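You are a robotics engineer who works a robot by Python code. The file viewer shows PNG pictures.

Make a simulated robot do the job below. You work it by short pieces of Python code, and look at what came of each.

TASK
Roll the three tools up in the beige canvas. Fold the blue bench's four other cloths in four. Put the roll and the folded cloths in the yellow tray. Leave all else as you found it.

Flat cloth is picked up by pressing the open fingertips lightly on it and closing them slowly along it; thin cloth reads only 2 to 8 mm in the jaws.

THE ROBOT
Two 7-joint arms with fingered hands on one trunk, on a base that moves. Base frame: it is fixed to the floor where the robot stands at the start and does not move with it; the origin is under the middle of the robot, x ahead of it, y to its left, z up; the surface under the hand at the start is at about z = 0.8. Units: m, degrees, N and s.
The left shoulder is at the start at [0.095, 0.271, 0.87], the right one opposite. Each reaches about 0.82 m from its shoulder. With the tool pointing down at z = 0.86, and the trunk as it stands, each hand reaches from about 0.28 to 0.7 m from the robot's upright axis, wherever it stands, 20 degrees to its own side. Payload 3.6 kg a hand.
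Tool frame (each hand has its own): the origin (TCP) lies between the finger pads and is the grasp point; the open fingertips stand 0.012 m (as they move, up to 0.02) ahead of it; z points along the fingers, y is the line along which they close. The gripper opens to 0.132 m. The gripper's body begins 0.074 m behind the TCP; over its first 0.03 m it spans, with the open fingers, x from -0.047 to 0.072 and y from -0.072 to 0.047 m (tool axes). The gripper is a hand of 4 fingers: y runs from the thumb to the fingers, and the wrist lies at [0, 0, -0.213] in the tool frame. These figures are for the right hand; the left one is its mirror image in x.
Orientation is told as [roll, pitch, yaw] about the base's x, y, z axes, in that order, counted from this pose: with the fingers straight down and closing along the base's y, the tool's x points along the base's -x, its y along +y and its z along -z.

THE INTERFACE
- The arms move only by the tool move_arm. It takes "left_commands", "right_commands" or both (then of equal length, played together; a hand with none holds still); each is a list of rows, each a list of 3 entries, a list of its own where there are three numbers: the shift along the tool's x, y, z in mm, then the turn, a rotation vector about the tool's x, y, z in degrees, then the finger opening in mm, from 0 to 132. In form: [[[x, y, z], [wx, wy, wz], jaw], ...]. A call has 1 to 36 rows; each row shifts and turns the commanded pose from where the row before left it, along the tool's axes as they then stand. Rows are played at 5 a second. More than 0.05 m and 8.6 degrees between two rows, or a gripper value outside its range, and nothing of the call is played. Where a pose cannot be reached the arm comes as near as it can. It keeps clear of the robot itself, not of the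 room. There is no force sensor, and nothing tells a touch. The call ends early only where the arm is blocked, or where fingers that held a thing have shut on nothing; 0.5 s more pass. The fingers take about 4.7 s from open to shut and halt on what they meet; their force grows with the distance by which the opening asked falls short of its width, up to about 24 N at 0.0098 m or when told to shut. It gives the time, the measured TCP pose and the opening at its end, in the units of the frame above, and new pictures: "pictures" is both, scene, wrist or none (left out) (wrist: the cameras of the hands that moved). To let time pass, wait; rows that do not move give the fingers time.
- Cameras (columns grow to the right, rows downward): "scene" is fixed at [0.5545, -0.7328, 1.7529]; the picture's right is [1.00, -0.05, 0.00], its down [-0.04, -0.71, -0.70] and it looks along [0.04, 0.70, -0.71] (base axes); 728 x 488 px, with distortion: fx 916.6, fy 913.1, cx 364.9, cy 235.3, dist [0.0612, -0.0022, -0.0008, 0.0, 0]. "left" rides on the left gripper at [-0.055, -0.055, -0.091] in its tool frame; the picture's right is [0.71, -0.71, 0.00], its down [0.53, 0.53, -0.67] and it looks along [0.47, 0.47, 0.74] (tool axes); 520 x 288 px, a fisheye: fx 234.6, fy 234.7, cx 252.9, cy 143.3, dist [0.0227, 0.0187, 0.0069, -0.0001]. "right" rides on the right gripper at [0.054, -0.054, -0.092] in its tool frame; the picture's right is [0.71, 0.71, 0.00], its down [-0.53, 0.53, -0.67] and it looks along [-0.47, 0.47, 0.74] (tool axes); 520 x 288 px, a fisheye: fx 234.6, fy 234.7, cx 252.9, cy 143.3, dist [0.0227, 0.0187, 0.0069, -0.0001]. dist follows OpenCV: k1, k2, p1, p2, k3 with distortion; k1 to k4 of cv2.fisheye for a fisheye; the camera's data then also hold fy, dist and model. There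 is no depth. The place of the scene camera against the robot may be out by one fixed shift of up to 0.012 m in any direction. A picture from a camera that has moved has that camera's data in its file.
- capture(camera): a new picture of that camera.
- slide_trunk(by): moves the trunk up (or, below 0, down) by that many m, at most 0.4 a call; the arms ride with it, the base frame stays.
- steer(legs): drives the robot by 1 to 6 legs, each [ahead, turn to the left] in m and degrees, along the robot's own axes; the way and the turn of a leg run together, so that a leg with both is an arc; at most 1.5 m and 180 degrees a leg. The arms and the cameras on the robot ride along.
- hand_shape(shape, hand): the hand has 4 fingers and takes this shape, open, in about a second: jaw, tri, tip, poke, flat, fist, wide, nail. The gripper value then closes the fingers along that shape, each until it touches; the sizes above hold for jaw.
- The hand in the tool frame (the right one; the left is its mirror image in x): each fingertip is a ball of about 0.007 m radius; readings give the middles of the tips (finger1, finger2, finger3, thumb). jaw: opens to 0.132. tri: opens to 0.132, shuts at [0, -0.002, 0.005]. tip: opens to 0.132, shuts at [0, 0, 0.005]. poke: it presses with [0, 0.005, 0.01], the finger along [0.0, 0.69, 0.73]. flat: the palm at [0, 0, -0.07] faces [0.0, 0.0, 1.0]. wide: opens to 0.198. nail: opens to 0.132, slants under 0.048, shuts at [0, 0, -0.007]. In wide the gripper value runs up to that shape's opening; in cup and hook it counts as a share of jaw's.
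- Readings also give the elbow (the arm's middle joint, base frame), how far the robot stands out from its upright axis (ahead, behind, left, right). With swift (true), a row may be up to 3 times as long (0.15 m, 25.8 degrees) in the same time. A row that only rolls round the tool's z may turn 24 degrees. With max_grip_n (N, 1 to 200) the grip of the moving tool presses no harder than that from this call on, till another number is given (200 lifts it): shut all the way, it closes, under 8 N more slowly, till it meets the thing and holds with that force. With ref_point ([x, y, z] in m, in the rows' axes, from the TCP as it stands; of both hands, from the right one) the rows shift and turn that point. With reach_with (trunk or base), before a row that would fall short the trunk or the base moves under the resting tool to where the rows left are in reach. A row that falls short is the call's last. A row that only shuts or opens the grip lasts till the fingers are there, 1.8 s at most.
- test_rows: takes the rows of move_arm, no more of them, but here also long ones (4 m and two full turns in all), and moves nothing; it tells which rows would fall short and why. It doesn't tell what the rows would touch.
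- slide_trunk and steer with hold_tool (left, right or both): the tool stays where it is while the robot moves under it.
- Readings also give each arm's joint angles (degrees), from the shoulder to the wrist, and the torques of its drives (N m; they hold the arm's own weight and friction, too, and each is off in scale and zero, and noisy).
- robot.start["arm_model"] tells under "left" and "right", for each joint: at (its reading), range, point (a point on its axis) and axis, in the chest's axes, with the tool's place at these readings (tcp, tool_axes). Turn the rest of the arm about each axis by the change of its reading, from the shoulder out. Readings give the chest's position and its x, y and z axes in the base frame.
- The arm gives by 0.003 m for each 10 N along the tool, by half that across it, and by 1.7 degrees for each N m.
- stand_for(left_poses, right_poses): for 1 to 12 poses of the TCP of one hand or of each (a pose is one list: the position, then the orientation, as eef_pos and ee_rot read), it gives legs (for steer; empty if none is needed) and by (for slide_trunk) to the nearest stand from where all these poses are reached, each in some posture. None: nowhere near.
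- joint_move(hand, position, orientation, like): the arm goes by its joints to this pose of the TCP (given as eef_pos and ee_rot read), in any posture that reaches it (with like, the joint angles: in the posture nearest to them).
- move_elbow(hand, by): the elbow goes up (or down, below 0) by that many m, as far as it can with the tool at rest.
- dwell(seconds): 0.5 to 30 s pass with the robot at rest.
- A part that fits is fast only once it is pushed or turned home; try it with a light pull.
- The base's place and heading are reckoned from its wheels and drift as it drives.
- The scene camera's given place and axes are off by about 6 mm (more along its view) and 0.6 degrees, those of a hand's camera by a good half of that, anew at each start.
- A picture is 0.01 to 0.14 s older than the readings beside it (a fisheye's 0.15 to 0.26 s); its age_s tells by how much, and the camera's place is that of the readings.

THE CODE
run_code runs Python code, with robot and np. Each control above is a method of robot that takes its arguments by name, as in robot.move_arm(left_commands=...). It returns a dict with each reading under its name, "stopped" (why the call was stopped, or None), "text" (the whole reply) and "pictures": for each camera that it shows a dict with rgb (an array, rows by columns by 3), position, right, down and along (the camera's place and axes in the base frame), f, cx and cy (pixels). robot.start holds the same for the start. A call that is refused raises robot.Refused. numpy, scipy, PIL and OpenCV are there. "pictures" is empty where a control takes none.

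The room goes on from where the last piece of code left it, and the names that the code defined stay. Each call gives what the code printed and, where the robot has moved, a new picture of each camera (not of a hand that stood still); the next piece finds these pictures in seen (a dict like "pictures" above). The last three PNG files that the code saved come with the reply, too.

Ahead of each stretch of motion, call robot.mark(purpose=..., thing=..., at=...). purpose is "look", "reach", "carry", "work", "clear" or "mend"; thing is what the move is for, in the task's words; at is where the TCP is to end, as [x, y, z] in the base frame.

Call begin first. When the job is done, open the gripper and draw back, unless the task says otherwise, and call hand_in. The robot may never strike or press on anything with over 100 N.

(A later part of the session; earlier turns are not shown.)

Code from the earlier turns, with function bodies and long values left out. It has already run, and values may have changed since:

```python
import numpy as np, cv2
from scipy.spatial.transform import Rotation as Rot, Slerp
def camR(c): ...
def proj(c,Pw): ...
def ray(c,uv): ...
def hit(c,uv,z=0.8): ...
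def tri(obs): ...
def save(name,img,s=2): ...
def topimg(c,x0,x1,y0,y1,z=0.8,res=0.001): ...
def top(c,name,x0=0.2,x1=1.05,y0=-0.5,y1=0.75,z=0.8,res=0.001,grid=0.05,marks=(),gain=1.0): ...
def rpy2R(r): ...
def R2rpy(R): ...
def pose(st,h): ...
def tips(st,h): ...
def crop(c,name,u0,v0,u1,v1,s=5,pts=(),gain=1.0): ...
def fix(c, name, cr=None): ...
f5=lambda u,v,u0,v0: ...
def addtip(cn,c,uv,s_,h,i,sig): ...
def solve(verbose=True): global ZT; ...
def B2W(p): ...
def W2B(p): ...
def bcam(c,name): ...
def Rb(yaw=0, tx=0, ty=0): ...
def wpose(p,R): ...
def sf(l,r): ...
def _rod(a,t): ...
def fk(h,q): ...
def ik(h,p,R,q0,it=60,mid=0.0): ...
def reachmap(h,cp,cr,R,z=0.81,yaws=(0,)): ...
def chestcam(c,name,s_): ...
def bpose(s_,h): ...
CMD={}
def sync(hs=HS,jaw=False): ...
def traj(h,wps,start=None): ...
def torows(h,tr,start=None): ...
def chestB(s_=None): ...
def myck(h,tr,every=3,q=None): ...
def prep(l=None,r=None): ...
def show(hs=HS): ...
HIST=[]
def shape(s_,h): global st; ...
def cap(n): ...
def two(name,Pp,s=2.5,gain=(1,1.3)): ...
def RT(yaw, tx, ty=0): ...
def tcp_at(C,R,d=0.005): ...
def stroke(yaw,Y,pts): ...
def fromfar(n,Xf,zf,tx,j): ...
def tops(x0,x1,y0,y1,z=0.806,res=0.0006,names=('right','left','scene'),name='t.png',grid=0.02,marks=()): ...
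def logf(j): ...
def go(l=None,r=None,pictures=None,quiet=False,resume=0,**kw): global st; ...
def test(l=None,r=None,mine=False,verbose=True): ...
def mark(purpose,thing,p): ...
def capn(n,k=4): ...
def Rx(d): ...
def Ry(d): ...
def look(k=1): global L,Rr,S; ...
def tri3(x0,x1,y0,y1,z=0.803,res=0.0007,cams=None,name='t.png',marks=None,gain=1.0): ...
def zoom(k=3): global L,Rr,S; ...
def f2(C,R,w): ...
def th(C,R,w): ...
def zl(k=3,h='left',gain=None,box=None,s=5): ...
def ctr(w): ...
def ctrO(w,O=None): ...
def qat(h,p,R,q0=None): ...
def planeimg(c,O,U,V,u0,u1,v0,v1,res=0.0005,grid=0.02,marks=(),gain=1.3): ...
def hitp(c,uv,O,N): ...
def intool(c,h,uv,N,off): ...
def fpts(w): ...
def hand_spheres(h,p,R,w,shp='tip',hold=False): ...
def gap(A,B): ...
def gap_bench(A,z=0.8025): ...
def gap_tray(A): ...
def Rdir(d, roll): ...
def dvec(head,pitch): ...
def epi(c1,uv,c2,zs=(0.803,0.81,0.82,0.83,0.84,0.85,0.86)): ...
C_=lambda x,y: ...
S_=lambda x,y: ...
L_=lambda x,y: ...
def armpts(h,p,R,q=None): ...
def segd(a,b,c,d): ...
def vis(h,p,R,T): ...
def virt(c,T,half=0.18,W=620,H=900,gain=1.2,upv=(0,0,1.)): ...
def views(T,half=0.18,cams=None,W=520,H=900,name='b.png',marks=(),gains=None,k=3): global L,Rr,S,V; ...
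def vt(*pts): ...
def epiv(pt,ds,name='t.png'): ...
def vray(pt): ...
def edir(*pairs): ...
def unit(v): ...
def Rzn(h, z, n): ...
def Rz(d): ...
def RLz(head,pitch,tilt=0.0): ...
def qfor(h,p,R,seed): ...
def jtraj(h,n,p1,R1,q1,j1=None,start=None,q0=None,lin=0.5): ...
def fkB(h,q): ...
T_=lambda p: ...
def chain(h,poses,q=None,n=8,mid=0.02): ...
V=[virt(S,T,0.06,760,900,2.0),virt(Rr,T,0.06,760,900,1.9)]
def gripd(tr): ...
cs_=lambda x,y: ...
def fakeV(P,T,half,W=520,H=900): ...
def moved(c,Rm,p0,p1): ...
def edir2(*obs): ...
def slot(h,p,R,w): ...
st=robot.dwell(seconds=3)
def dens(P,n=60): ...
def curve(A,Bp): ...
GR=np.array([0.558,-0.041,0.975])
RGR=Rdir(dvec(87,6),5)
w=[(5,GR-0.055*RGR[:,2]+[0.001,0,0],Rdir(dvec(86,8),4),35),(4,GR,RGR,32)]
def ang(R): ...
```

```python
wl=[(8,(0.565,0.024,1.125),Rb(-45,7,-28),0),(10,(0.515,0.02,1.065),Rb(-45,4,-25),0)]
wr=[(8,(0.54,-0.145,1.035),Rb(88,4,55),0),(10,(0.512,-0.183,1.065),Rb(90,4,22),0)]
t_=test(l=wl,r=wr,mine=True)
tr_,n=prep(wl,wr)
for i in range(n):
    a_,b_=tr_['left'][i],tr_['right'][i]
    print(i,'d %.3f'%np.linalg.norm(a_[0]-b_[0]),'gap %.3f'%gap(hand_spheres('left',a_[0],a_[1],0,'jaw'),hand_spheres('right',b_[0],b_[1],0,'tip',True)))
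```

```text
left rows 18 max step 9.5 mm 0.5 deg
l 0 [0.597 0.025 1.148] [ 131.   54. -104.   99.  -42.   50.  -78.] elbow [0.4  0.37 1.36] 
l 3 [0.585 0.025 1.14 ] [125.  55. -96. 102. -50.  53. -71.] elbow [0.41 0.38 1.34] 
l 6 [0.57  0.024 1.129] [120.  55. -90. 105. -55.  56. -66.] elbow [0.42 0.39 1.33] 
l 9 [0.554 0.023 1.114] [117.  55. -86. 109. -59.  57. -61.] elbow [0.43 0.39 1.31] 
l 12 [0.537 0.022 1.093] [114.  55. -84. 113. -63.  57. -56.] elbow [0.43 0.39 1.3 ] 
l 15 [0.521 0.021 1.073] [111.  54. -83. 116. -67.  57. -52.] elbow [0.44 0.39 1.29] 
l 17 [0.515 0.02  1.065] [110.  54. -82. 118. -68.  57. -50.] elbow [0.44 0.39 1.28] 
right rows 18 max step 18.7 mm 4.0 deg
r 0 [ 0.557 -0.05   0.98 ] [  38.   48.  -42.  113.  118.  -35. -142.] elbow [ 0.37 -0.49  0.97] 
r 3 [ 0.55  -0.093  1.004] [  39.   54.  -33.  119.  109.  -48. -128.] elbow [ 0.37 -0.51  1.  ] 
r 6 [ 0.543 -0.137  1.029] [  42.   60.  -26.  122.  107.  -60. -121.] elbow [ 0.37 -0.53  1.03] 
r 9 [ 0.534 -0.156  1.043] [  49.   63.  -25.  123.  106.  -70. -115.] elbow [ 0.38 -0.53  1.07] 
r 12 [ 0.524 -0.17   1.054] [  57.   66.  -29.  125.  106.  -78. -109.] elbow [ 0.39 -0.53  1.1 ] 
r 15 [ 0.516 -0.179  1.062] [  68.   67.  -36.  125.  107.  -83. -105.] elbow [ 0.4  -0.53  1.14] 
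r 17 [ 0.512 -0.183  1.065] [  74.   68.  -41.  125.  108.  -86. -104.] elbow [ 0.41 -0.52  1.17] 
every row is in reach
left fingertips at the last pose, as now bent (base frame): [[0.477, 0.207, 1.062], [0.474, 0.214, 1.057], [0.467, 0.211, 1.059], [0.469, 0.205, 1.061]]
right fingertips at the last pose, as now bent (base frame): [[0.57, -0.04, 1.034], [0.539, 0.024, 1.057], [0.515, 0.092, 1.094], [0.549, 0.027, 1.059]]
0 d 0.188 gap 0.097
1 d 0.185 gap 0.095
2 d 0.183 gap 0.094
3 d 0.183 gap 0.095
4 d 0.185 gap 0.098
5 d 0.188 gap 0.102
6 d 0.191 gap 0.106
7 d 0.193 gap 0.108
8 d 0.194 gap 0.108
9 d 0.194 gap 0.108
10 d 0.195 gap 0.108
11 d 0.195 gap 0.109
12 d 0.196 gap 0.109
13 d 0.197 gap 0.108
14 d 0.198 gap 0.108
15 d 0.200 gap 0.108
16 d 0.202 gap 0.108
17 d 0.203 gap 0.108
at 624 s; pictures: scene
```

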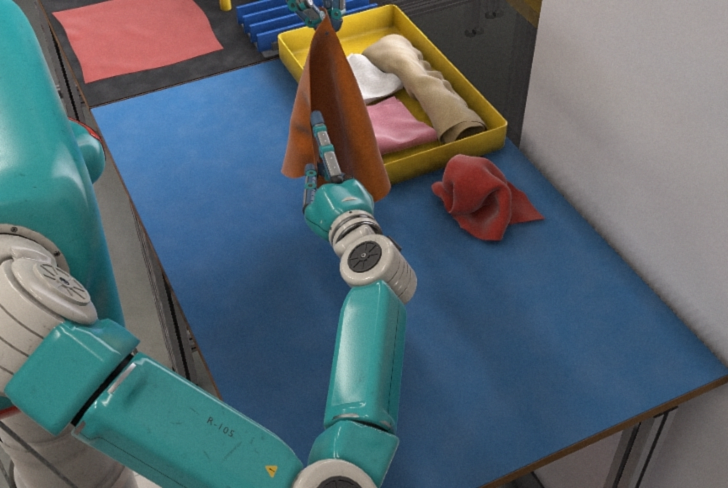

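```python
wr=[(8,(0.54,-0.143,1.035),Rb(88,4,55),0),(10,(0.512,-0.179,1.065),Rb(90,4,22),0)]
mark('work','orange cloth',wl[-1][1])
go(l=wl,r=wr)
views((0.513,-0.08,0.96),half=0.19,H=800,k=1)
```

```text
t 628.1
left p [0.5151 0.0202 1.0668] err mm [0.1 0.2 1.8] deg [-0.1 -0.1  0.2] w 0.0 jaw q [ 136.   51. -113.  118.  -44.   37.  -68.] tau [10.68, 1.7, 3.97, -4.1, 0.05, -0.27, 0.05]
right p [ 0.5124 -0.1786  1.066 ] err mm [0.4 0.4 1. ] deg [-0.1  0.  -0.2] w 0.0 tip q [  85.   74.  -55.  126.  112.  -77. -106.] tau [10.74, 3.44, 5.06, -0.84, 0.01, 0.23, -0.2]
at 630 s; pictures: scene, right, left, b.png
```

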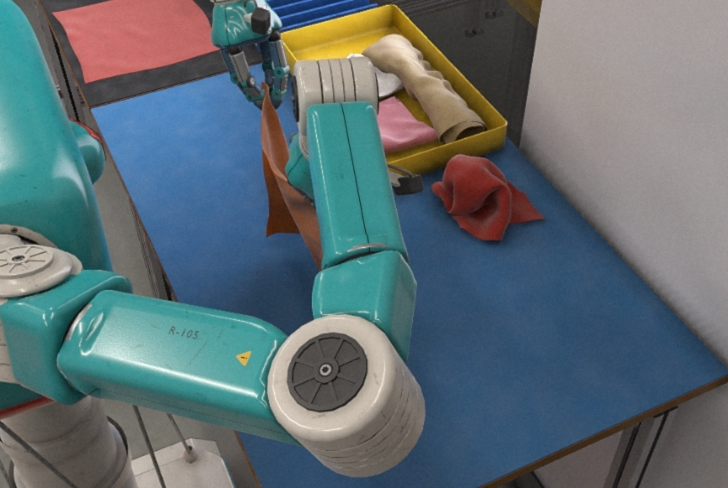

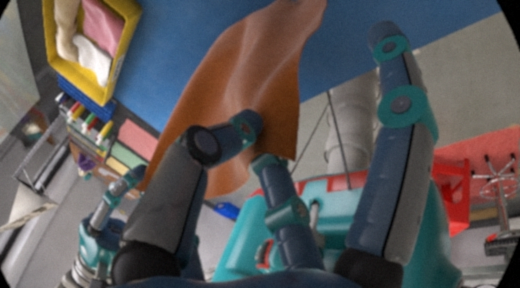

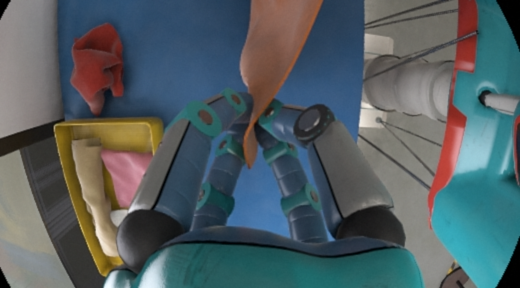

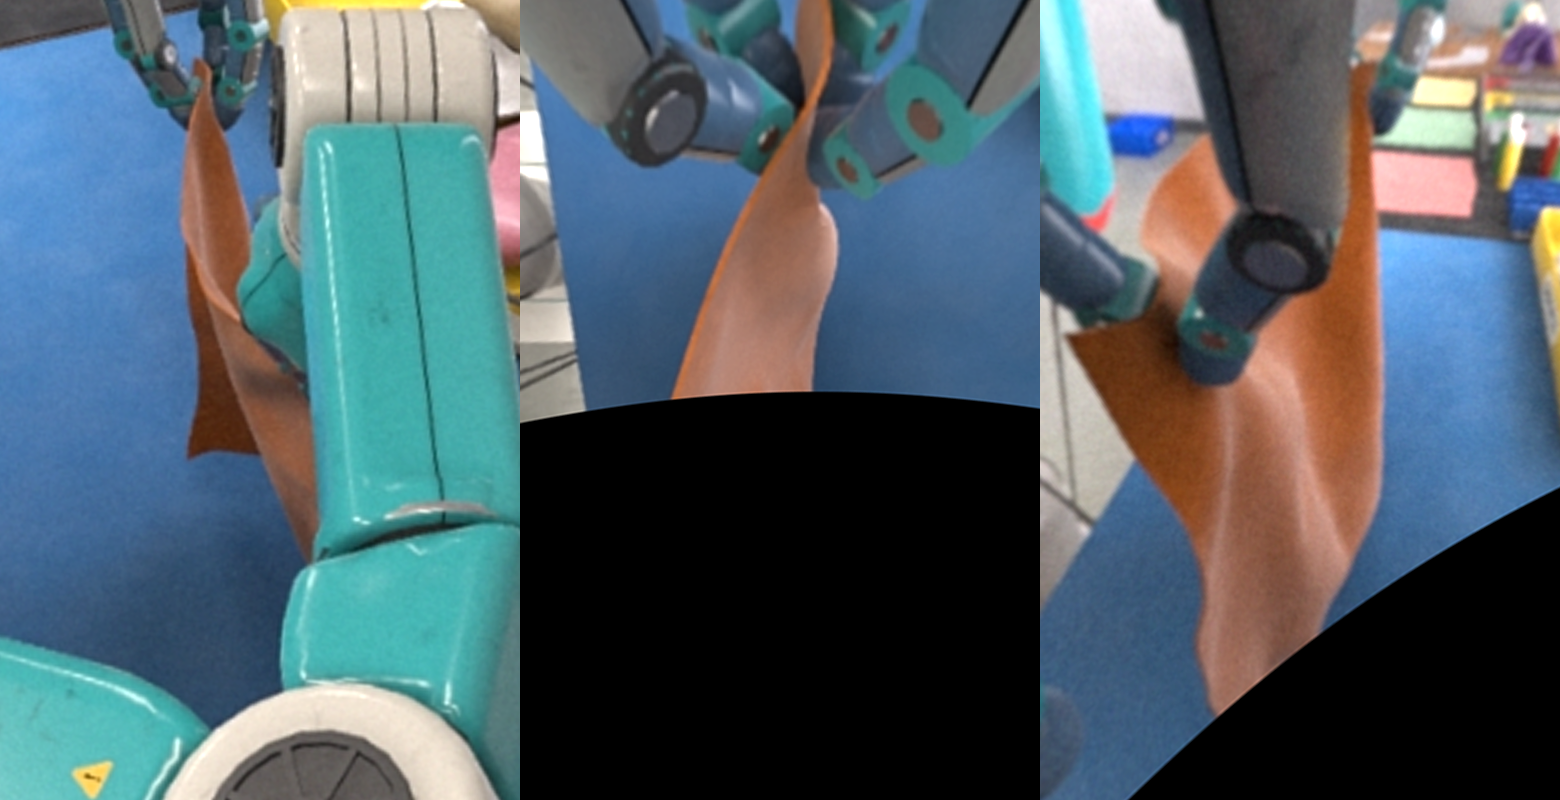

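```python
o_,d_=vray((190,457))
for Y in (0.0,0.02,0.035): print(np.round(o_+d_*(Y-o_[1])/d_[1],3))
XS=[(4,0.53,1.035),(5,0.578,0.988),(6,0.64,0.94),(6,0.695,0.912)]
YL=[0.021,0.018,0.014,0.010]; TX=[2,-2,-6,-8]
wl=[(n,(x,y,z-0.001),Rb(-45,t,-25),0) for (n,x,z),y,t in zip(XS,YL,TX)]
wr=[(n,(x,y-0.206,z),Rb(90,t,22),0) for (n,x,z),y,t in zip(XS,YL,TX)]
t_=test(l=wl,r=wr,mine=True)
tr_,n=prep(wl,wr)
for i in range(0,n,4):
    a_,b_=tr_['left'][i],tr_['right'][i]; A=hand_spheres('left',a_[0],a_[1],0,'jaw')
    print(i,'d %.3f'%np.linalg.norm(a_[0]-b_[0]),'gap %.3f tray %.3f'%(gap(A,hand_spheres('right',b_[0],b_[1],0,'tip',True)),gap_tray(A)))
```

```text
[0.502 0.    0.851]
[0.508 0.02  0.831]
[0.512 0.035 0.815]
left rows 21 max step 14.6 mm 0.8 deg
l 0 [0.517 0.02  1.06 ] [ 132.   51. -110.  117.  -48.   39.  -66.] elbow [0.4  0.36 1.36] 
l 3 [0.53  0.021 1.034] [ 121.   51. -102.  115.  -56.   43.  -62.] elbow [0.43 0.37 1.32] 
l 6 [0.556 0.02  1.006] [111.  49. -96. 108. -60.  48. -65.] elbow [0.46 0.37 1.28] 
l 9 [0.588 0.017 0.978] [103.  45. -92.  98. -61.  53. -71.] elbow [0.48 0.36 1.24] 
l 12 [0.62  0.015 0.953] [ 96.  40. -88.  88. -61.  58. -77.] elbow [0.49 0.35 1.2 ] 
l 15 [0.65  0.013 0.933] [ 92.  35. -85.  76. -61.  63. -84.] elbow [0.5  0.33 1.17] 
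l 18 [0.682 0.011 0.917] [ 90.  29. -83.  62. -61.  68. -91.] elbow [0.5  0.3  1.15] 
l 20 [0.695 0.01  0.911] [ 89.  26. -82.  55. -61.  71. -95.] elbow [0.5  0.28 1.14] 
right rows 21 max step 14.5 mm 0.8 deg
r 0 [ 0.515 -0.18   1.06 ] [  84.   73.  -56.  125.  111.  -76. -107.] elbow [ 0.39 -0.52  1.21] 
r 3 [ 0.53  -0.185  1.035] [  81.   72.  -58.  122.  109.  -76. -111.] elbow [ 0.4  -0.52  1.19] 
r 6 [ 0.557 -0.187  1.007] [  78.   68.  -60.  116.  108.  -76. -116.] elbow [ 0.41 -0.51  1.17] 
r 9 [ 0.588 -0.189  0.979] [  76.   64.  -61.  107.  107.  -77. -122.] elbow [ 0.43 -0.5   1.15] 
r 12 [ 0.62  -0.191  0.954] [  74.   58.  -62.   96.  106.  -79. -128.] elbow [ 0.44 -0.48  1.13] 
r 15 [ 0.65  -0.193  0.934] [  73.   53.  -62.   86.  105.  -81. -134.] elbow [ 0.45 -0.46  1.12] 
r 18 [ 0.682 -0.195  0.918] [  74.   47.  -62.   73.  104.  -84. -141.] elbow [ 0.47 -0.44  1.11] 
r 20 [ 0.695 -0.196  0.912] [  74.   45.  -61.   68.  104.  -85. -144.] elbow [ 0.47 -0.42  1.1 ] 
every row is in reach
left fingertips at the last pose, as now bent (base frame): [[0.648, 0.264, 0.908], [0.644, 0.271, 0.903], [0.637, 0.269, 0.906], [0.639, 0.263, 0.909]]
right fingertips at the last pose, as now bent (base frame): [[0.742, 0.014, 0.881], [0.714, 0.08, 0.905], [0.692, 0.149, 0.941], [0.721, 0.082, 0.906]]
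0 d 0.200 gap 0.105 tray 0.254
4 d 0.207 gap 0.111 tray 0.215
8 d 0.206 gap 0.111 tray 0.160
12 d 0.206 gap 0.111 tray 0.110
16 d 0.206 gap 0.111 tray 0.076
20 d 0.206 gap 0.111 tray 0.061
at 630 s; pictures: scene
```

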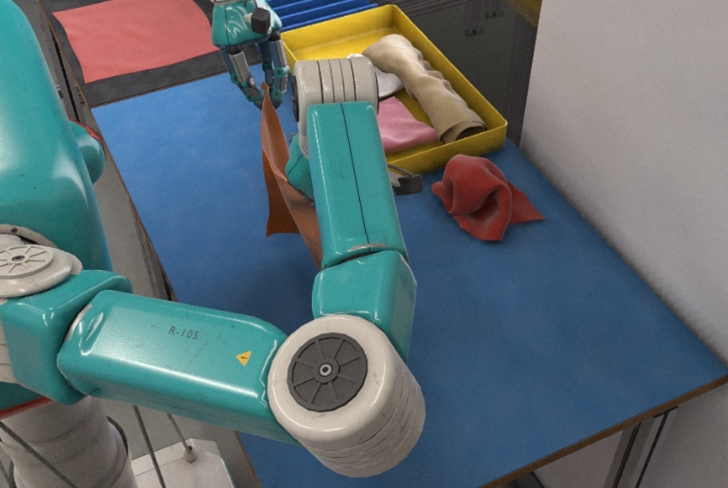

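```python
mark('work','orange cloth',wl[-1][1])
go(l=wl,r=wr)
S=capn('scene',2); L=capn('left',2); Rr=capn('right',2)
tri3(0.44,0.76,-0.28,0.10,z=0.803,res=0.0006,cams=(S,L,Rr))
```

```text
t 634.2
left p [0.6949 0.0101 0.913 ] err mm [-0.1  0.1  2. ] deg [-0.1 -0.2 -0.1] w 0.0 jaw q [ 100.   26. -105.   56.  -37.   62. -103.] tau [17.4, 4.88, 4.0, -2.66, 0.18, -0.13, 0.12]
right p [ 0.6958 -0.1968  0.9127] err mm [ 0.8 -0.8  0.7] deg [-0.3 -0.3 -0.1] w 0.0 tip q [  76.   46.  -66.   68.  107.  -83. -144.] tau [16.06, 6.25, 5.4, 1.4, 0.21, 0.15, -0.05]
at 635 s; pictures: scene, right, left, t.png
```

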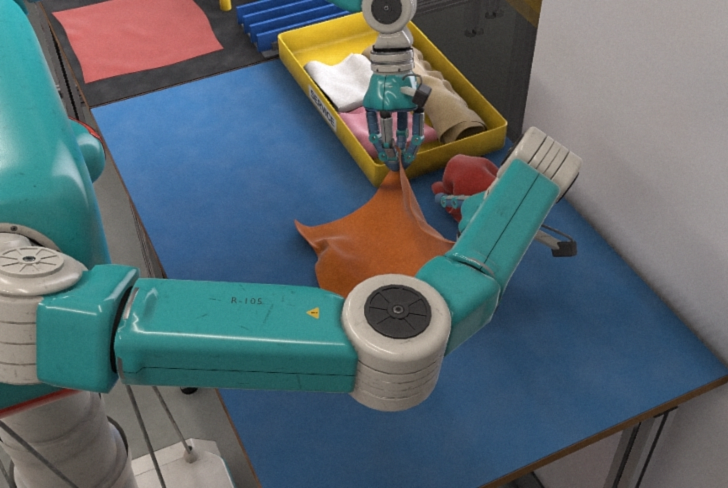

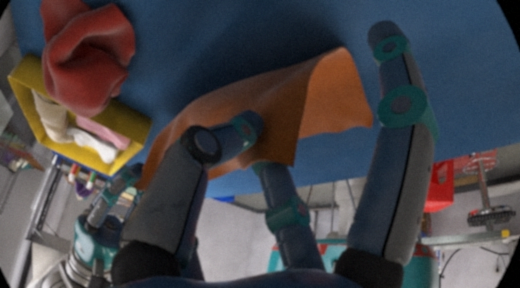

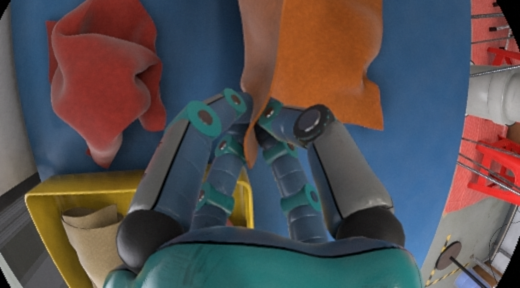

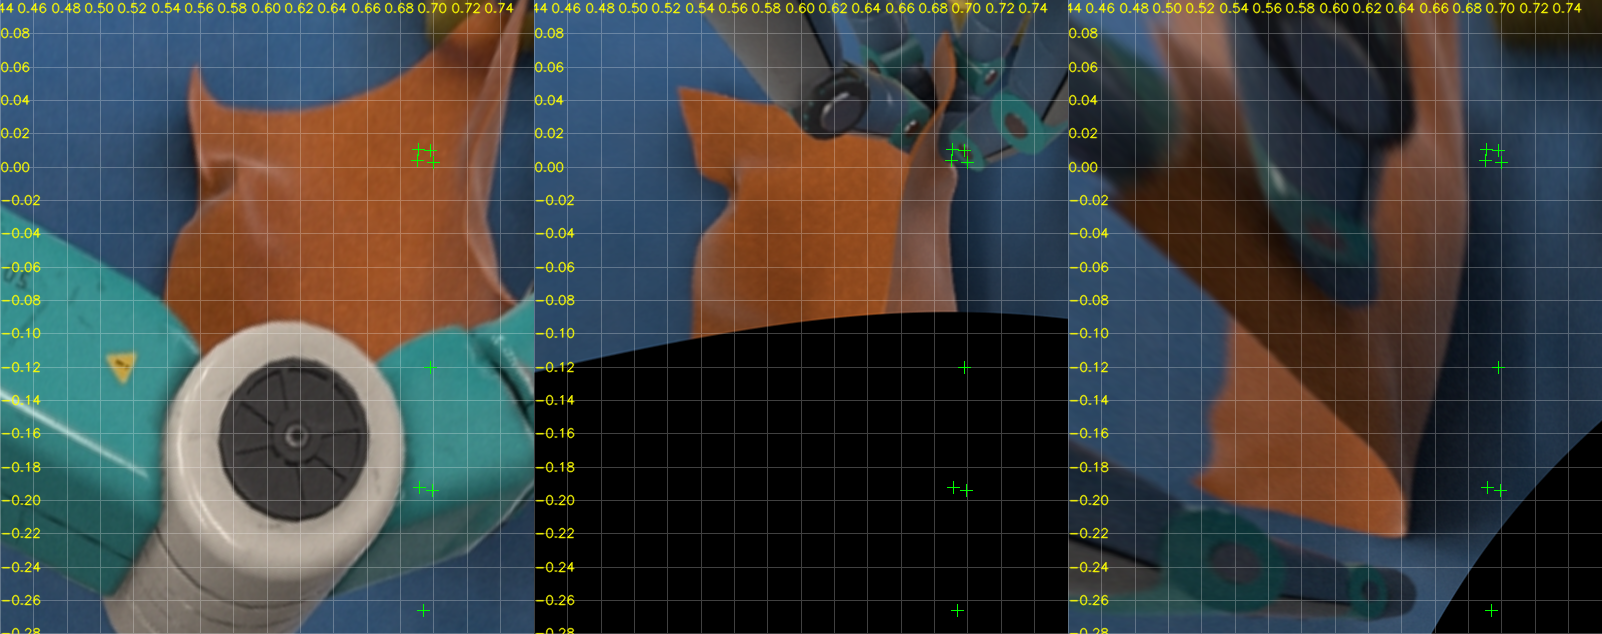

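```python
views((0.56,0.0,0.81),half=0.07,H=620,W=780,cams=(S,L),gains=(1.3,1.3),name='a.png')
VA=V
views((0.57,-0.19,0.82),half=0.09,H=620,W=1200,cams=(Rr,),gains=(1.6,),name='b.png')
VB=V
```

```text
at 635 s; pictures: a.png, b.png
```

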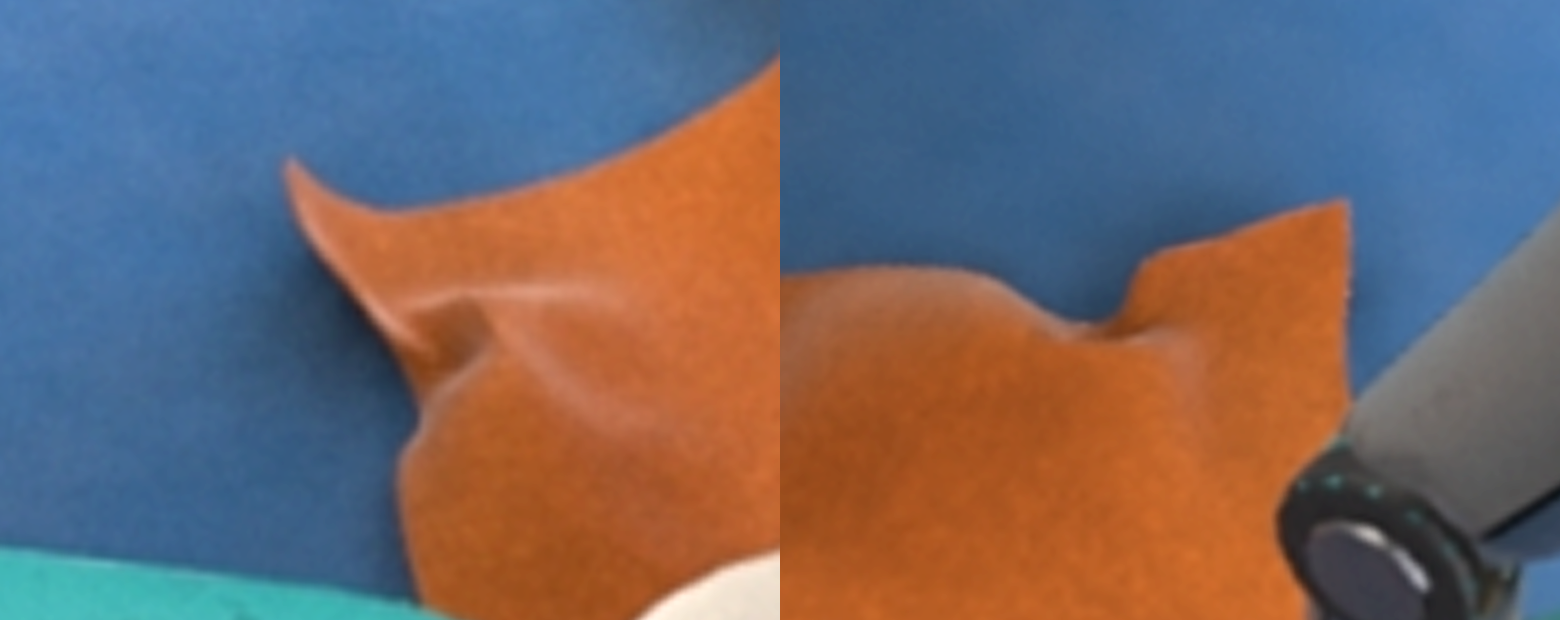

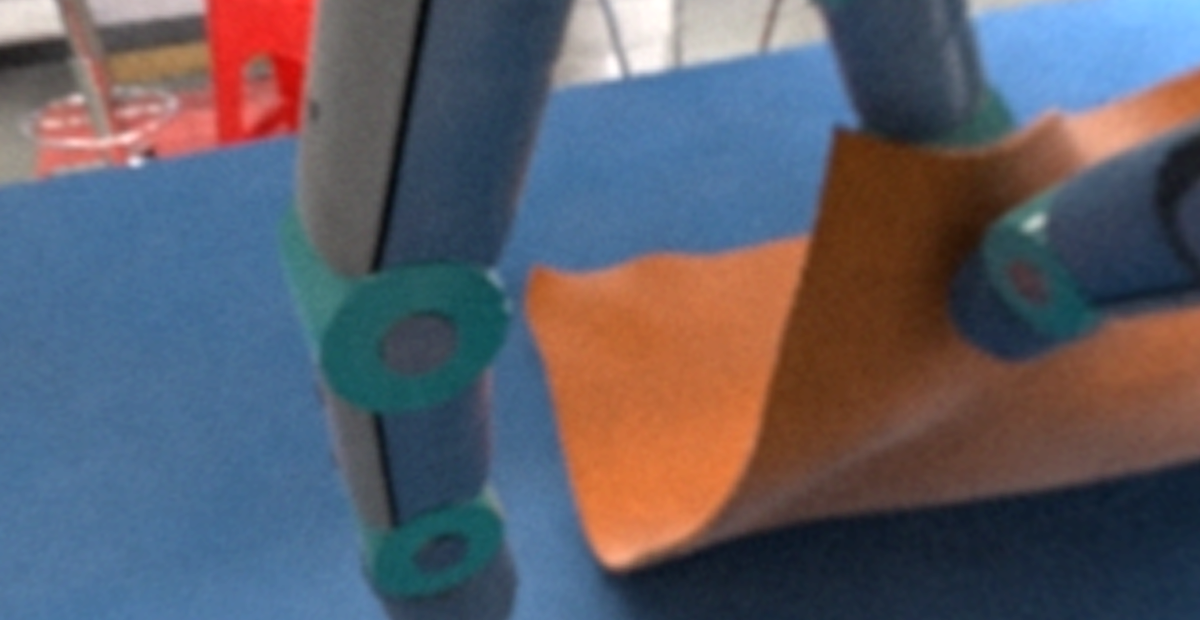

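```python
V=VA; print('LL',vt((290,158),(1347,200)), 'pucker',vt((410,440),(1020,295)))
print([np.round(hit(VB[0],(535,268),z),3) for z in (0.803,0.81,0.815)],[np.round(hit(VB[0],p_,0.803),3) for p_ in ((600,268),(700,255),(800,238),(550,380),(580,520))])
pR,RRt=bpose(st,'right'); o_=np.array(VB[0]['position']); d_=ray(VB[0],(835,128)); n_=RRt[:,1]; c_=o_+d_*((pR-o_)@n_)/(d_@n_); print('right tail',np.round(c_-pR,4))
pL,RLt=bpose(st,'left'); print('left tail',np.round(tri([(S,(404,150)),(L,(250,168))])[0]-pL,4))
wl=[(4,(0.655,0.014,0.910),Rb(-45,2,-25),0),(5,(0.603,0.018,0.888),Rb(-45,20,-22),0),(4,(0.572,0.02,0.856),Rb(-45,32,-20),0),(4,(0.561,0.021,0.832),Rb(-45,37,-18),0)]
wr=[(4,(0.652,-0.192,0.910),Rb(90,2,20),0),(5,(0.597,-0.188,0.888),Rz(6)@Rb(90,18,12),0),(4,(0.564,-0.186,0.856),Rz(12)@Rb(90,29,5),0),(4,(0.552,-0.185,0.832),Rz(16)@Rb(90,34,0),0)]
t_=test(l=wl,r=wr,mine=True)
tr_,n=prep(wl,wr)
for i in range(0,n,2):
    a_,b_=tr_['left'][i],tr_['right'][i]; A=hand_spheres('left',a_[0],a_[1],0,'jaw'); Bq=hand_spheres('right',b_[0],b_[1],0,'tip',True)
    print(i,'d %.3f'%np.linalg.norm(a_[0]-b_[0]),'gap %.3f tray %.3f bench %.3f %.3f'%(gap(A,Bq),gap_tray(A),gap_bench(A),gap_bench(Bq)))
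print(gap_bench(hand_spheres('left',a_[0],a_[1],28,'jaw')),gap_bench(hand_spheres('right',b_[0],b_[1],28,'tip')))
```

```text
LL (array([0.5488, 0.0392, 0.828 ]), array([0.0019, 0.0019])) pucker (array([ 0.5507, -0.0347,  0.8063]), array([0.0014, 0.0014]))
[array([ 0.516, -0.19 ,  0.803]), array([ 0.526, -0.193,  0.81 ]), array([ 0.534, -0.196,  0.815])] [array([ 0.525, -0.169,  0.803]), array([ 0.533, -0.133,  0.803]), array([ 0.538, -0.094,  0.803]), array([ 0.574, -0.208,  0.803]), array([ 0.626, -0.221,  0.803])]
right tail [ 0.0036 -0.0298  0.0218]
left tail [0.0112 0.0114 0.0072]
left rows 17 max step 12.3 mm 3.7 deg
l 0 [0.688 0.011 0.911] [  99.   28. -103.   62.  -41.   58.  -99.] elbow [0.5  0.28 1.19] 
l 3 [0.655 0.014 0.91 ] [ 101.   36. -103.   84.  -57.   44.  -83.] elbow [0.49 0.32 1.21] 
l 6 [0.623 0.017 0.9  ] [ 107.   39. -110.  102.  -86.   31.  -52.] elbow [0.48 0.33 1.24] 
l 9 [0.594 0.019 0.881] [ 100.   39. -105.  115. -124.   42.  -20.] elbow [0.49 0.34 1.21] 
l 12 [0.572 0.02  0.856] [  88.   37.  -99.  121. -145.   60.  -12.] elbow [0.49 0.35 1.15] 
l 15 [0.563 0.021 0.836] [  82.   35.  -98.  122. -153.   68.  -11.] elbow [0.49 0.35 1.11] 
l 16 [0.561 0.021 0.832] [  81.   34.  -99.  122. -155.   70.  -11.] elbow [0.49 0.34 1.1 ] 
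right rows 17 max step 12.7 mm 3.7 deg
r 0 [ 0.687 -0.195  0.912] [  74.   48.  -65.   73.  105.  -81. -142.] elbow [ 0.47 -0.44  1.11] 
r 3 [ 0.652 -0.192  0.91 ] [  71.   55.  -64.   94.   96.  -73. -130.] elbow [ 0.44 -0.47  1.11] 
r 6 [ 0.618 -0.189  0.899] [  70.   60.  -68.  111.   82.  -67. -118.] elbow [ 0.43 -0.49  1.12] 
r 9 [ 0.587 -0.187  0.881] [  69.   62.  -73.  124.   64.  -65. -107.] elbow [ 0.42 -0.5   1.12] 
r 12 [ 0.564 -0.186  0.856] [ 66.  61. -79. 132.  45. -68. -98.] elbow [ 0.42 -0.5   1.1 ] 
r 15 [ 0.554 -0.185  0.836] [ 64.  59. -83. 134.  33. -71. -96.] elbow [ 0.42 -0.5   1.08] 
r 16 [ 0.552 -0.185  0.832] [ 63.  59. -84. 134.  30. -72. -95.] elbow [ 0.42 -0.5   1.08] 
every row is in reach
left fingertips at the last pose, as now bent (base frame): [[0.522, 0.227, 0.833], [0.52, 0.235, 0.829], [0.513, 0.232, 0.826], [0.516, 0.225, 0.827]]
right fingertips at the last pose, as now bent (base frame): [[0.63, -0.023, 0.829], [0.584, 0.036, 0.823], [0.531, 0.101, 0.832], [0.587, 0.039, 0.83]]
0 d 0.206 gap 0.111 tray 0.061 bench 0.096 0.071
2 d 0.206 gap 0.111 tray 0.061 bench 0.096 0.071
4 d 0.206 gap 0.109 tray 0.065 bench 0.094 0.071
6 d 0.206 gap 0.107 tray 0.072 bench 0.085 0.066
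8 d 0.206 gap 0.104 tray 0.082 bench 0.073 0.059
10 d 0.206 gap 0.101 tray 0.093 bench 0.057 0.049
12 d 0.206 gap 0.098 tray 0.103 bench 0.040 0.037
14 d 0.206 gap 0.095 tray 0.109 bench 0.026 0.026
16 d 0.206 gap 0.094 tray 0.114 bench 0.016 0.016
0.006453290744140805 0.007442191848701318
at 635 s; pictures: scene
```

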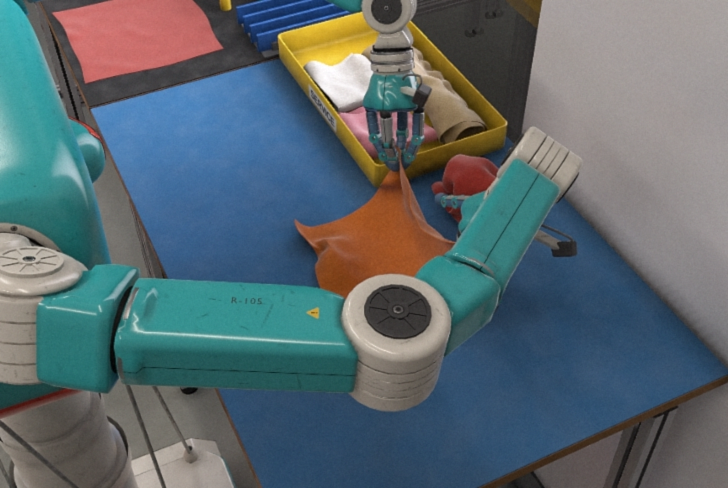

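```python
wl[-1]=(4,(0.563,0.020,0.832),Rb(-45,37,-18),0); wr[-1]=(4,(0.555,-0.186,0.832),Rz(16)@Rb(90,34,0),0)
mark('work','orange cloth',wl[-1][1])
go(l=wl,r=wr)
S=capn('scene',2); L=capn('left',2); Rr=capn('right',2)
views((0.56,0.02,0.82),half=0.07,H=620,W=780,cams=(S,L),gains=(1.3,1.3),name='a.png'); VA=V
views((0.56,-0.19,0.815),half=0.07,H=620,W=780,cams=(S,Rr),gains=(1.3,1.6),name='b.png'); VB=V
```

```text
t 639.2
left p [0.5635 0.0204 0.8335] err mm [0.5 0.4 1.5] deg [-0.2 -0.1 -0.1] w 0.0 jaw q [  82.   34.  -99.  122. -154.   69.  -10.] tau [12.76, 2.35, 4.81, 0.48, -0.52, 0.11, 0.12]
right p [ 0.5553 -0.1867  0.833 ] err mm [ 0.3 -0.7  1. ] deg [ 0.1  0.  -0.2] w 0.0 tip q [ 62.  59. -82. 134.  31. -72. -97.] tau [11.18, 4.65, 4.52, 2.51, -0.52, -0.02, -0.13]
at 639 s; pictures: scene, right, left, a.png, b.png
```

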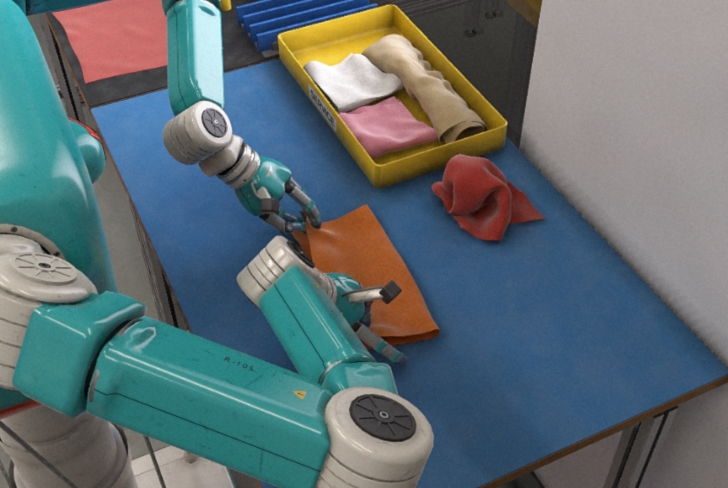

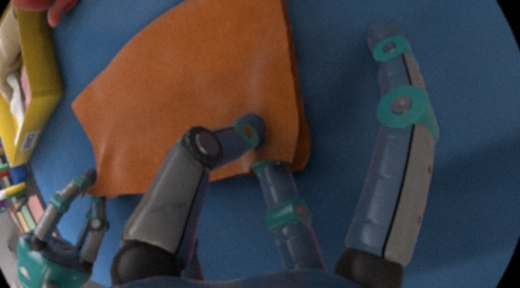

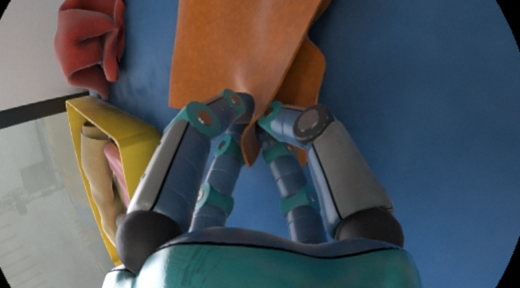

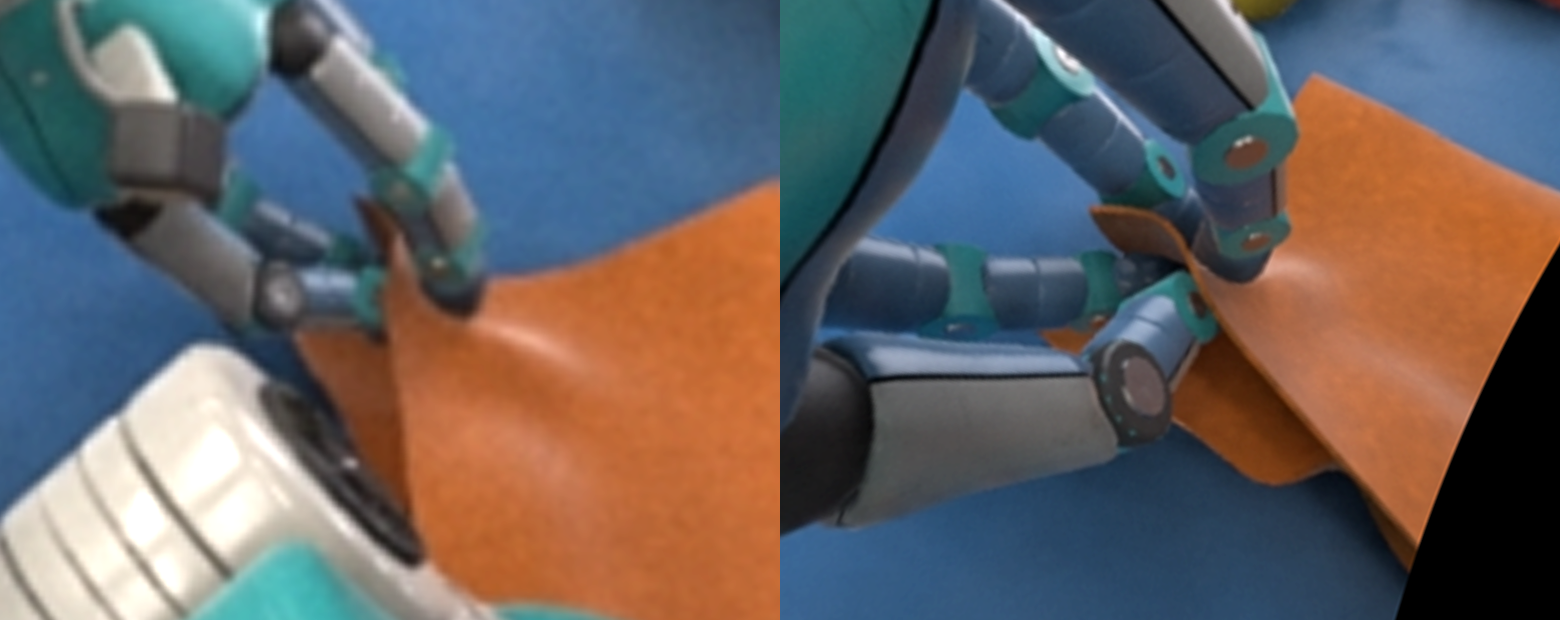

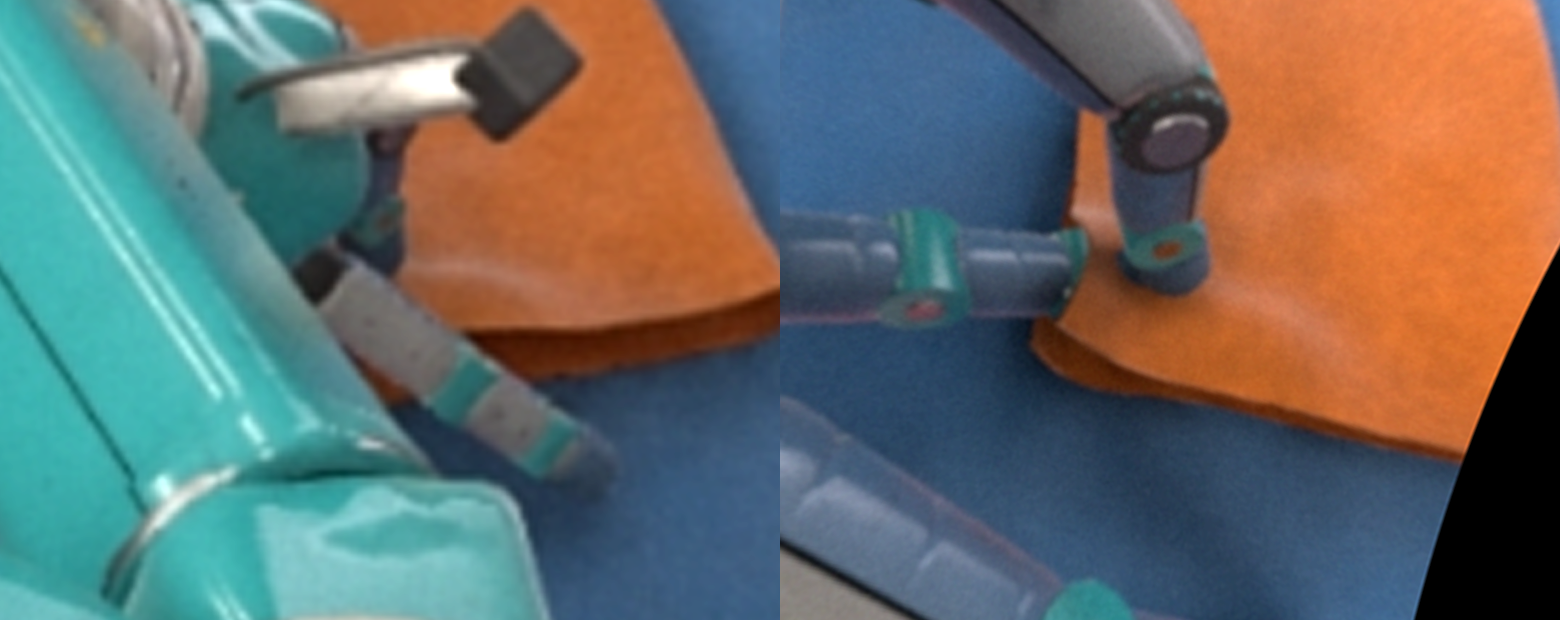

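```python
V=VA; print('LL',vt((297,335),(1042,335)),'UL',vt((358,197),(1090,208)))
print('bight left',tri([(S,(367,204)),(L,(169,107)),(Rr,(71,105))]))
V=VB; print('LR',np.round(hit(VB[1],(1032-780,345),0.808),3))
print('bight right',np.round(hit(S,(439,333),0.81),3))
tri3(0.48,0.72,-0.26,0.08,z=0.812,res=0.0005,cams=(S,L,Rr))
```

```text
LL (array([0.5542, 0.0667, 0.7713]), array([0.0009, 0.0009])) UL (array([0.5599, 0.0403, 0.8386]), array([0.0012, 0.0012]))
bight left (array([0.6657, 0.038 , 0.8131]), [0.0021149334763853373, 0.002299415419075622, 0.00030455800718558505])
LR [ 0.527 -0.195  0.808]
bight right [ 0.646 -0.227  0.81 ]
at 639 s; pictures: t.png
```

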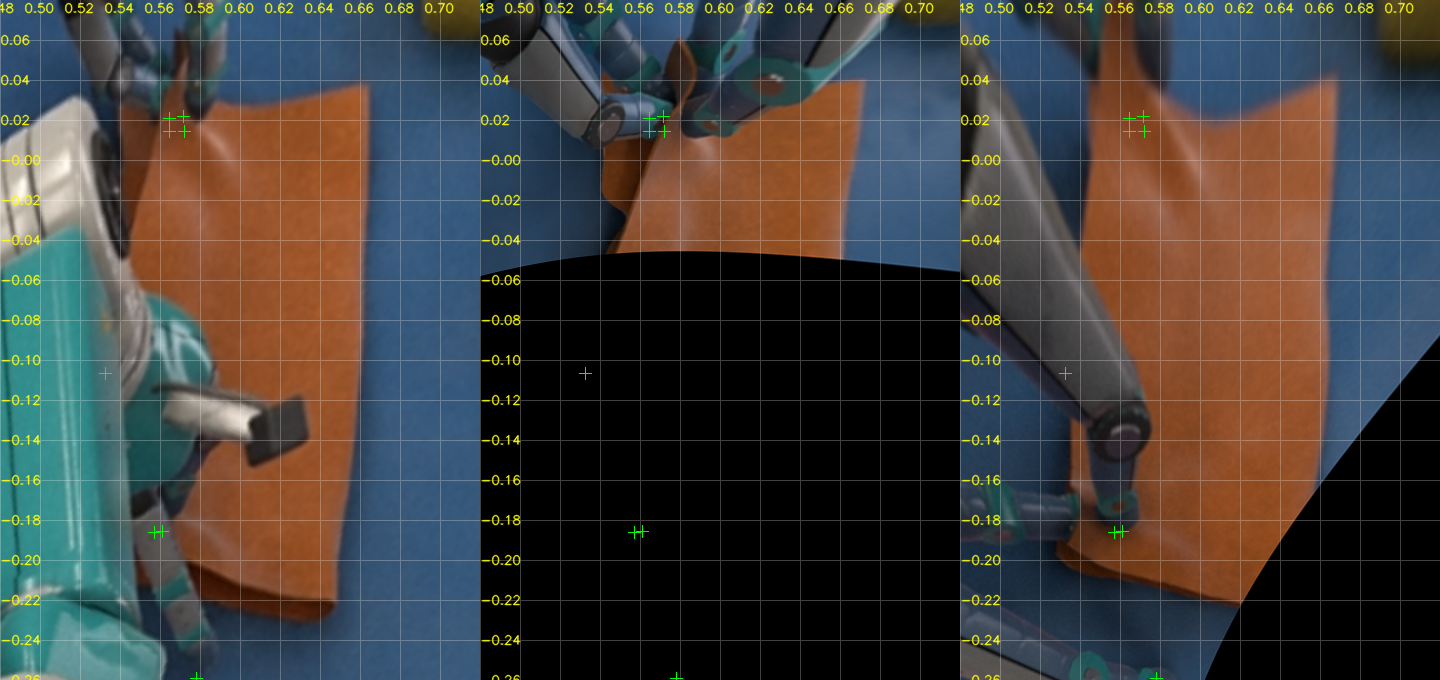

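```python
Rg=Rdir(dvec(-84,32),118)
print('z',np.round(Rg[:,2],2),'cam',np.round(Rg@unit([-1,-1,0]),2),'other diag',np.round(Rg@unit([1,-1,0]),2))
ql=st['left_joint angles']
PRt=np.array([0.615,0.022,0.899]); RRt=Rb(72,0,40)
for roll in (118,28,-62,-152):
    R_=Rdir(dvec(-84,32),roll); p_=np.array([0.582,0.03,0.854])
    A=hand_spheres('left',p_,R_,42,'jaw'); Bq=hand_spheres('right',PRt,RRt,11,'tip',True)
    print(roll,ang(R_),'cam',np.round(R_@unit([-1,-1,0]),2),'bench %.3f other %.3f'%(gap_bench(A),gap(A,Bq)),np.round(qfor('left',p_,R_,ql)[0]), 'turn',round(np.degrees(Rot.from_matrix(R_@CMD['left'][1].T).magnitude())))
for o in HIST:
    if 520<o['t']<570: print(o['t'],np.round(o['left_joint angles']),np.round(W2B(o['left_elbow']),2))
```

```text
z [ 0.09 -0.84 -0.53] cam [-0.34  0.47 -0.81] other diag [ 0.93  0.25 -0.25]
118 [-202.    6.  -58.] cam [-0.34  0.47 -0.81] bench 0.017 other 0.010 [  84.   50. -109.  104. -164.  -11. -148.] turn 142
28 [-112.    6.  -58.] cam [-0.93 -0.25  0.25] bench 0.021 other 0.010 [  84.   50. -109.  104. -164.  -11.  -58.] turn 66
-62 [-22.   6. -58.] cam [ 0.34 -0.47  0.81] bench 0.021 other 0.010 [  97.   43. -127.  103. -115.  -21.   -9.] turn 61
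-152 [-292.    6.  -58.] cam [ 0.93  0.25 -0.25] bench 0.021 other 0.010 [ 53.  49. -67. 104. -79.  31.  20.] turn 135
521.8 [  78.   52. -100.  104.  -23.   12.   68.] [0.46 0.43 1.12]
524.4 [  78.   52. -100.  104.  -23.   12.   68.] [0.46 0.43 1.12]
524.9 [  78.   52. -100.  104.  -23.   12.   68.] [0.46 0.43 1.12]
531.4 [ 142.   40. -127.   92.  -32.   57.   81.] [0.39 0.29 1.4 ]
537.5 [ 116.   57. -117.   53.  -54.   78.  -36.] [0.43 0.41 1.3 ]
553.8 [ 105.   34. -120.   54.  -56.   68.  -15.] [0.49 0.31 1.22]
564.2 [  75.   38. -103.   11.  -23.   81.  -63.] [0.48 0.38 1.08]
568.5 [  96.   64. -108.   65.  -48.   60.  -36.] [0.43 0.46 1.22]
at 639 s; pictures: none, as the robot has not moved
```

```python
RLe=Rb(-45,37,-18); RRe=Rz(16)@Rb(90,34,0)
wl=[(5,(0.556,0.021,0.832),RLe,28),(4,(0.533,0.034,0.846),RLe,34),(5,(0.522,0.085,0.89),Rb(-58,28,-28),43),(10,(0.566,0.175,0.93),Rb(-108,5,-52),43)]
wr=[(5,(0.552,-0.187,0.832),RRe,28),(4,(0.530,-0.195,0.846),RRe,34),(4,(0.535,-0.18,0.895),Rz(12)@Rb(90,24,0),34),(11,(0.652,0.012,0.862),Rb(86),30)]
t_=test(l=wl,r=wr,mine=True)
tr_,n=prep(wl,wr)
for i in range(0,n,1):
    a_,b_=tr_['left'][i],tr_['right'][i]; A=hand_spheres('left',a_[0],a_[1],a_[2],'jaw'); Bq=hand_spheres('right',b_[0],b_[1],b_[2],'tip',False)
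    print(i,'gap %.3f tray %.3f %.3f bench %.3f %.3f'%(gap(A,Bq),gap_tray(A),gap_tray(Bq),gap_bench(A),gap_bench(Bq)))
```

```text
left rows 24 max step 15.8 mm 5.4 deg
l 0 [0.562 0.02  0.832] [  82.   34.  -99.  122. -154.   69.  -10.] elbow [0.49 0.34 1.11] 
l 3 [0.558 0.021 0.832] [  81.   34.  -98.  123. -155.   70.  -11.] elbow [0.49 0.34 1.1 ] 
l 6 [0.545 0.025 0.837] [  80.   35.  -98.  126. -155.   73.  -10.] elbow [0.49 0.35 1.1 ] 
l 9 [0.53  0.041 0.853] [  81.   39.  -97.  132. -155.   73.  -11.] elbow [0.49 0.37 1.11] 
l 12 [0.523 0.074 0.883] [  78.   53.  -91.  138. -148.   61.  -27.] elbow [0.45 0.44 1.13] 
l 15 [0.526 0.106 0.901] [  72.   67.  -84.  139. -139.   45.  -52.] elbow [0.4  0.5  1.13] 
l 18 [0.542 0.138 0.915] [  76.   77.  -90.  132. -110.   22.  -94.] elbow [0.37 0.52 1.17] 
l 21 [0.559 0.164 0.926] [  64.   78.  -74.  120.  -62.   30. -157.] elbow [0.35 0.54 1.14] 
l 23 [0.566 0.175 0.93 ] [  50.   74.  -56.  114.  -59.   45. -168.] elbow [0.34 0.54 1.1 ] 
right rows 24 max step 27.4 mm 3.1 deg
r 0 [ 0.555 -0.186  0.832] [ 62.  59. -82. 134.  31. -72. -97.] elbow [ 0.42 -0.5   1.08] 
r 3 [ 0.553 -0.187  0.832] [ 63.  59. -83. 134.  31. -72. -96.] elbow [ 0.42 -0.5   1.08] 
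r 6 [ 0.54  -0.191  0.836] [ 63.  60. -84. 137.  30. -73. -95.] elbow [ 0.41 -0.5   1.08] 
r 9 [ 0.53  -0.194  0.857] [ 66.  62. -83. 140.  36. -75. -94.] elbow [ 0.42 -0.51  1.1 ] 
r 12 [ 0.535 -0.18   0.895] [ 77.  59. -80. 137.  57. -78. -94.] elbow [ 0.44 -0.48  1.14] 
r 15 [ 0.557 -0.14   0.89 ] [ 83.  50. -82. 124.  68. -78. -93.] elbow [ 0.47 -0.43  1.15] 
r 18 [ 0.598 -0.074  0.878] [ 87.  35. -83. 101.  78. -77. -97.] elbow [ 0.5  -0.36  1.14] 
r 21 [ 0.637 -0.012  0.866] [  89.   20.  -83.   74.   88.  -78. -106.] elbow [ 0.51 -0.27  1.13] 
r 23 [0.652 0.012 0.862] [  90.   12.  -82.   59.   91.  -81. -112.] elbow [ 0.5  -0.23  1.12] 
every row is in reach
left fingertips at the last pose, as now bent (base frame): [[0.461, 0.365, 0.932], [0.468, 0.37, 0.929], [0.462, 0.374, 0.924], [0.457, 0.369, 0.926]]
right fingertips at the last pose, as now bent (base frame): [[0.624, 0.184, 0.858], [0.597, 0.254, 0.853], [0.576, 0.334, 0.861], [0.604, 0.256, 0.857]]
0 gap 0.080 tray 0.112 0.222 bench 0.014 0.015
1 gap 0.079 tray 0.112 0.222 bench 0.012 0.013
2 gap 0.078 tray 0.112 0.223 bench 0.010 0.011
3 gap 0.078 tray 0.113 0.224 bench 0.008 0.009
4 gap 0.077 tray 0.113 0.225 bench 0.006 0.007
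5 gap 0.080 tray 0.116 0.229 bench 0.007 0.008
6 gap 0.085 tray 0.121 0.236 bench 0.010 0.011
7 gap 0.091 tray 0.127 0.243 bench 0.014 0.015
8 gap 0.097 tray 0.131 0.246 bench 0.018 0.020
9 gap 0.104 tray 0.132 0.244 bench 0.025 0.031
10 gap 0.112 tray 0.134 0.240 bench 0.033 0.048
11 gap 0.121 tray 0.136 0.235 bench 0.043 0.064
12 gap 0.129 tray 0.137 0.230 bench 0.052 0.072
13 gap 0.128 tray 0.137 0.219 bench 0.059 0.072
14 gap 0.122 tray 0.137 0.202 bench 0.064 0.071
15 gap 0.115 tray 0.135 0.180 bench 0.069 0.069
16 gap 0.108 tray 0.132 0.155 bench 0.074 0.067
17 gap 0.102 tray 0.129 0.129 bench 0.079 0.064
18 gap 0.099 tray 0.125 0.103 bench 0.083 0.060
19 gap 0.100 tray 0.122 0.079 bench 0.086 0.057
20 gap 0.095 tray 0.119 0.060 bench 0.090 0.054
21 gap 0.093 tray 0.117 0.045 bench 0.093 0.051
22 gap 0.093 tray 0.116 0.033 bench 0.095 0.049
23 gap 0.093 tray 0.111 0.025 bench 0.097 0.048
at 639 s; pictures: scene
```

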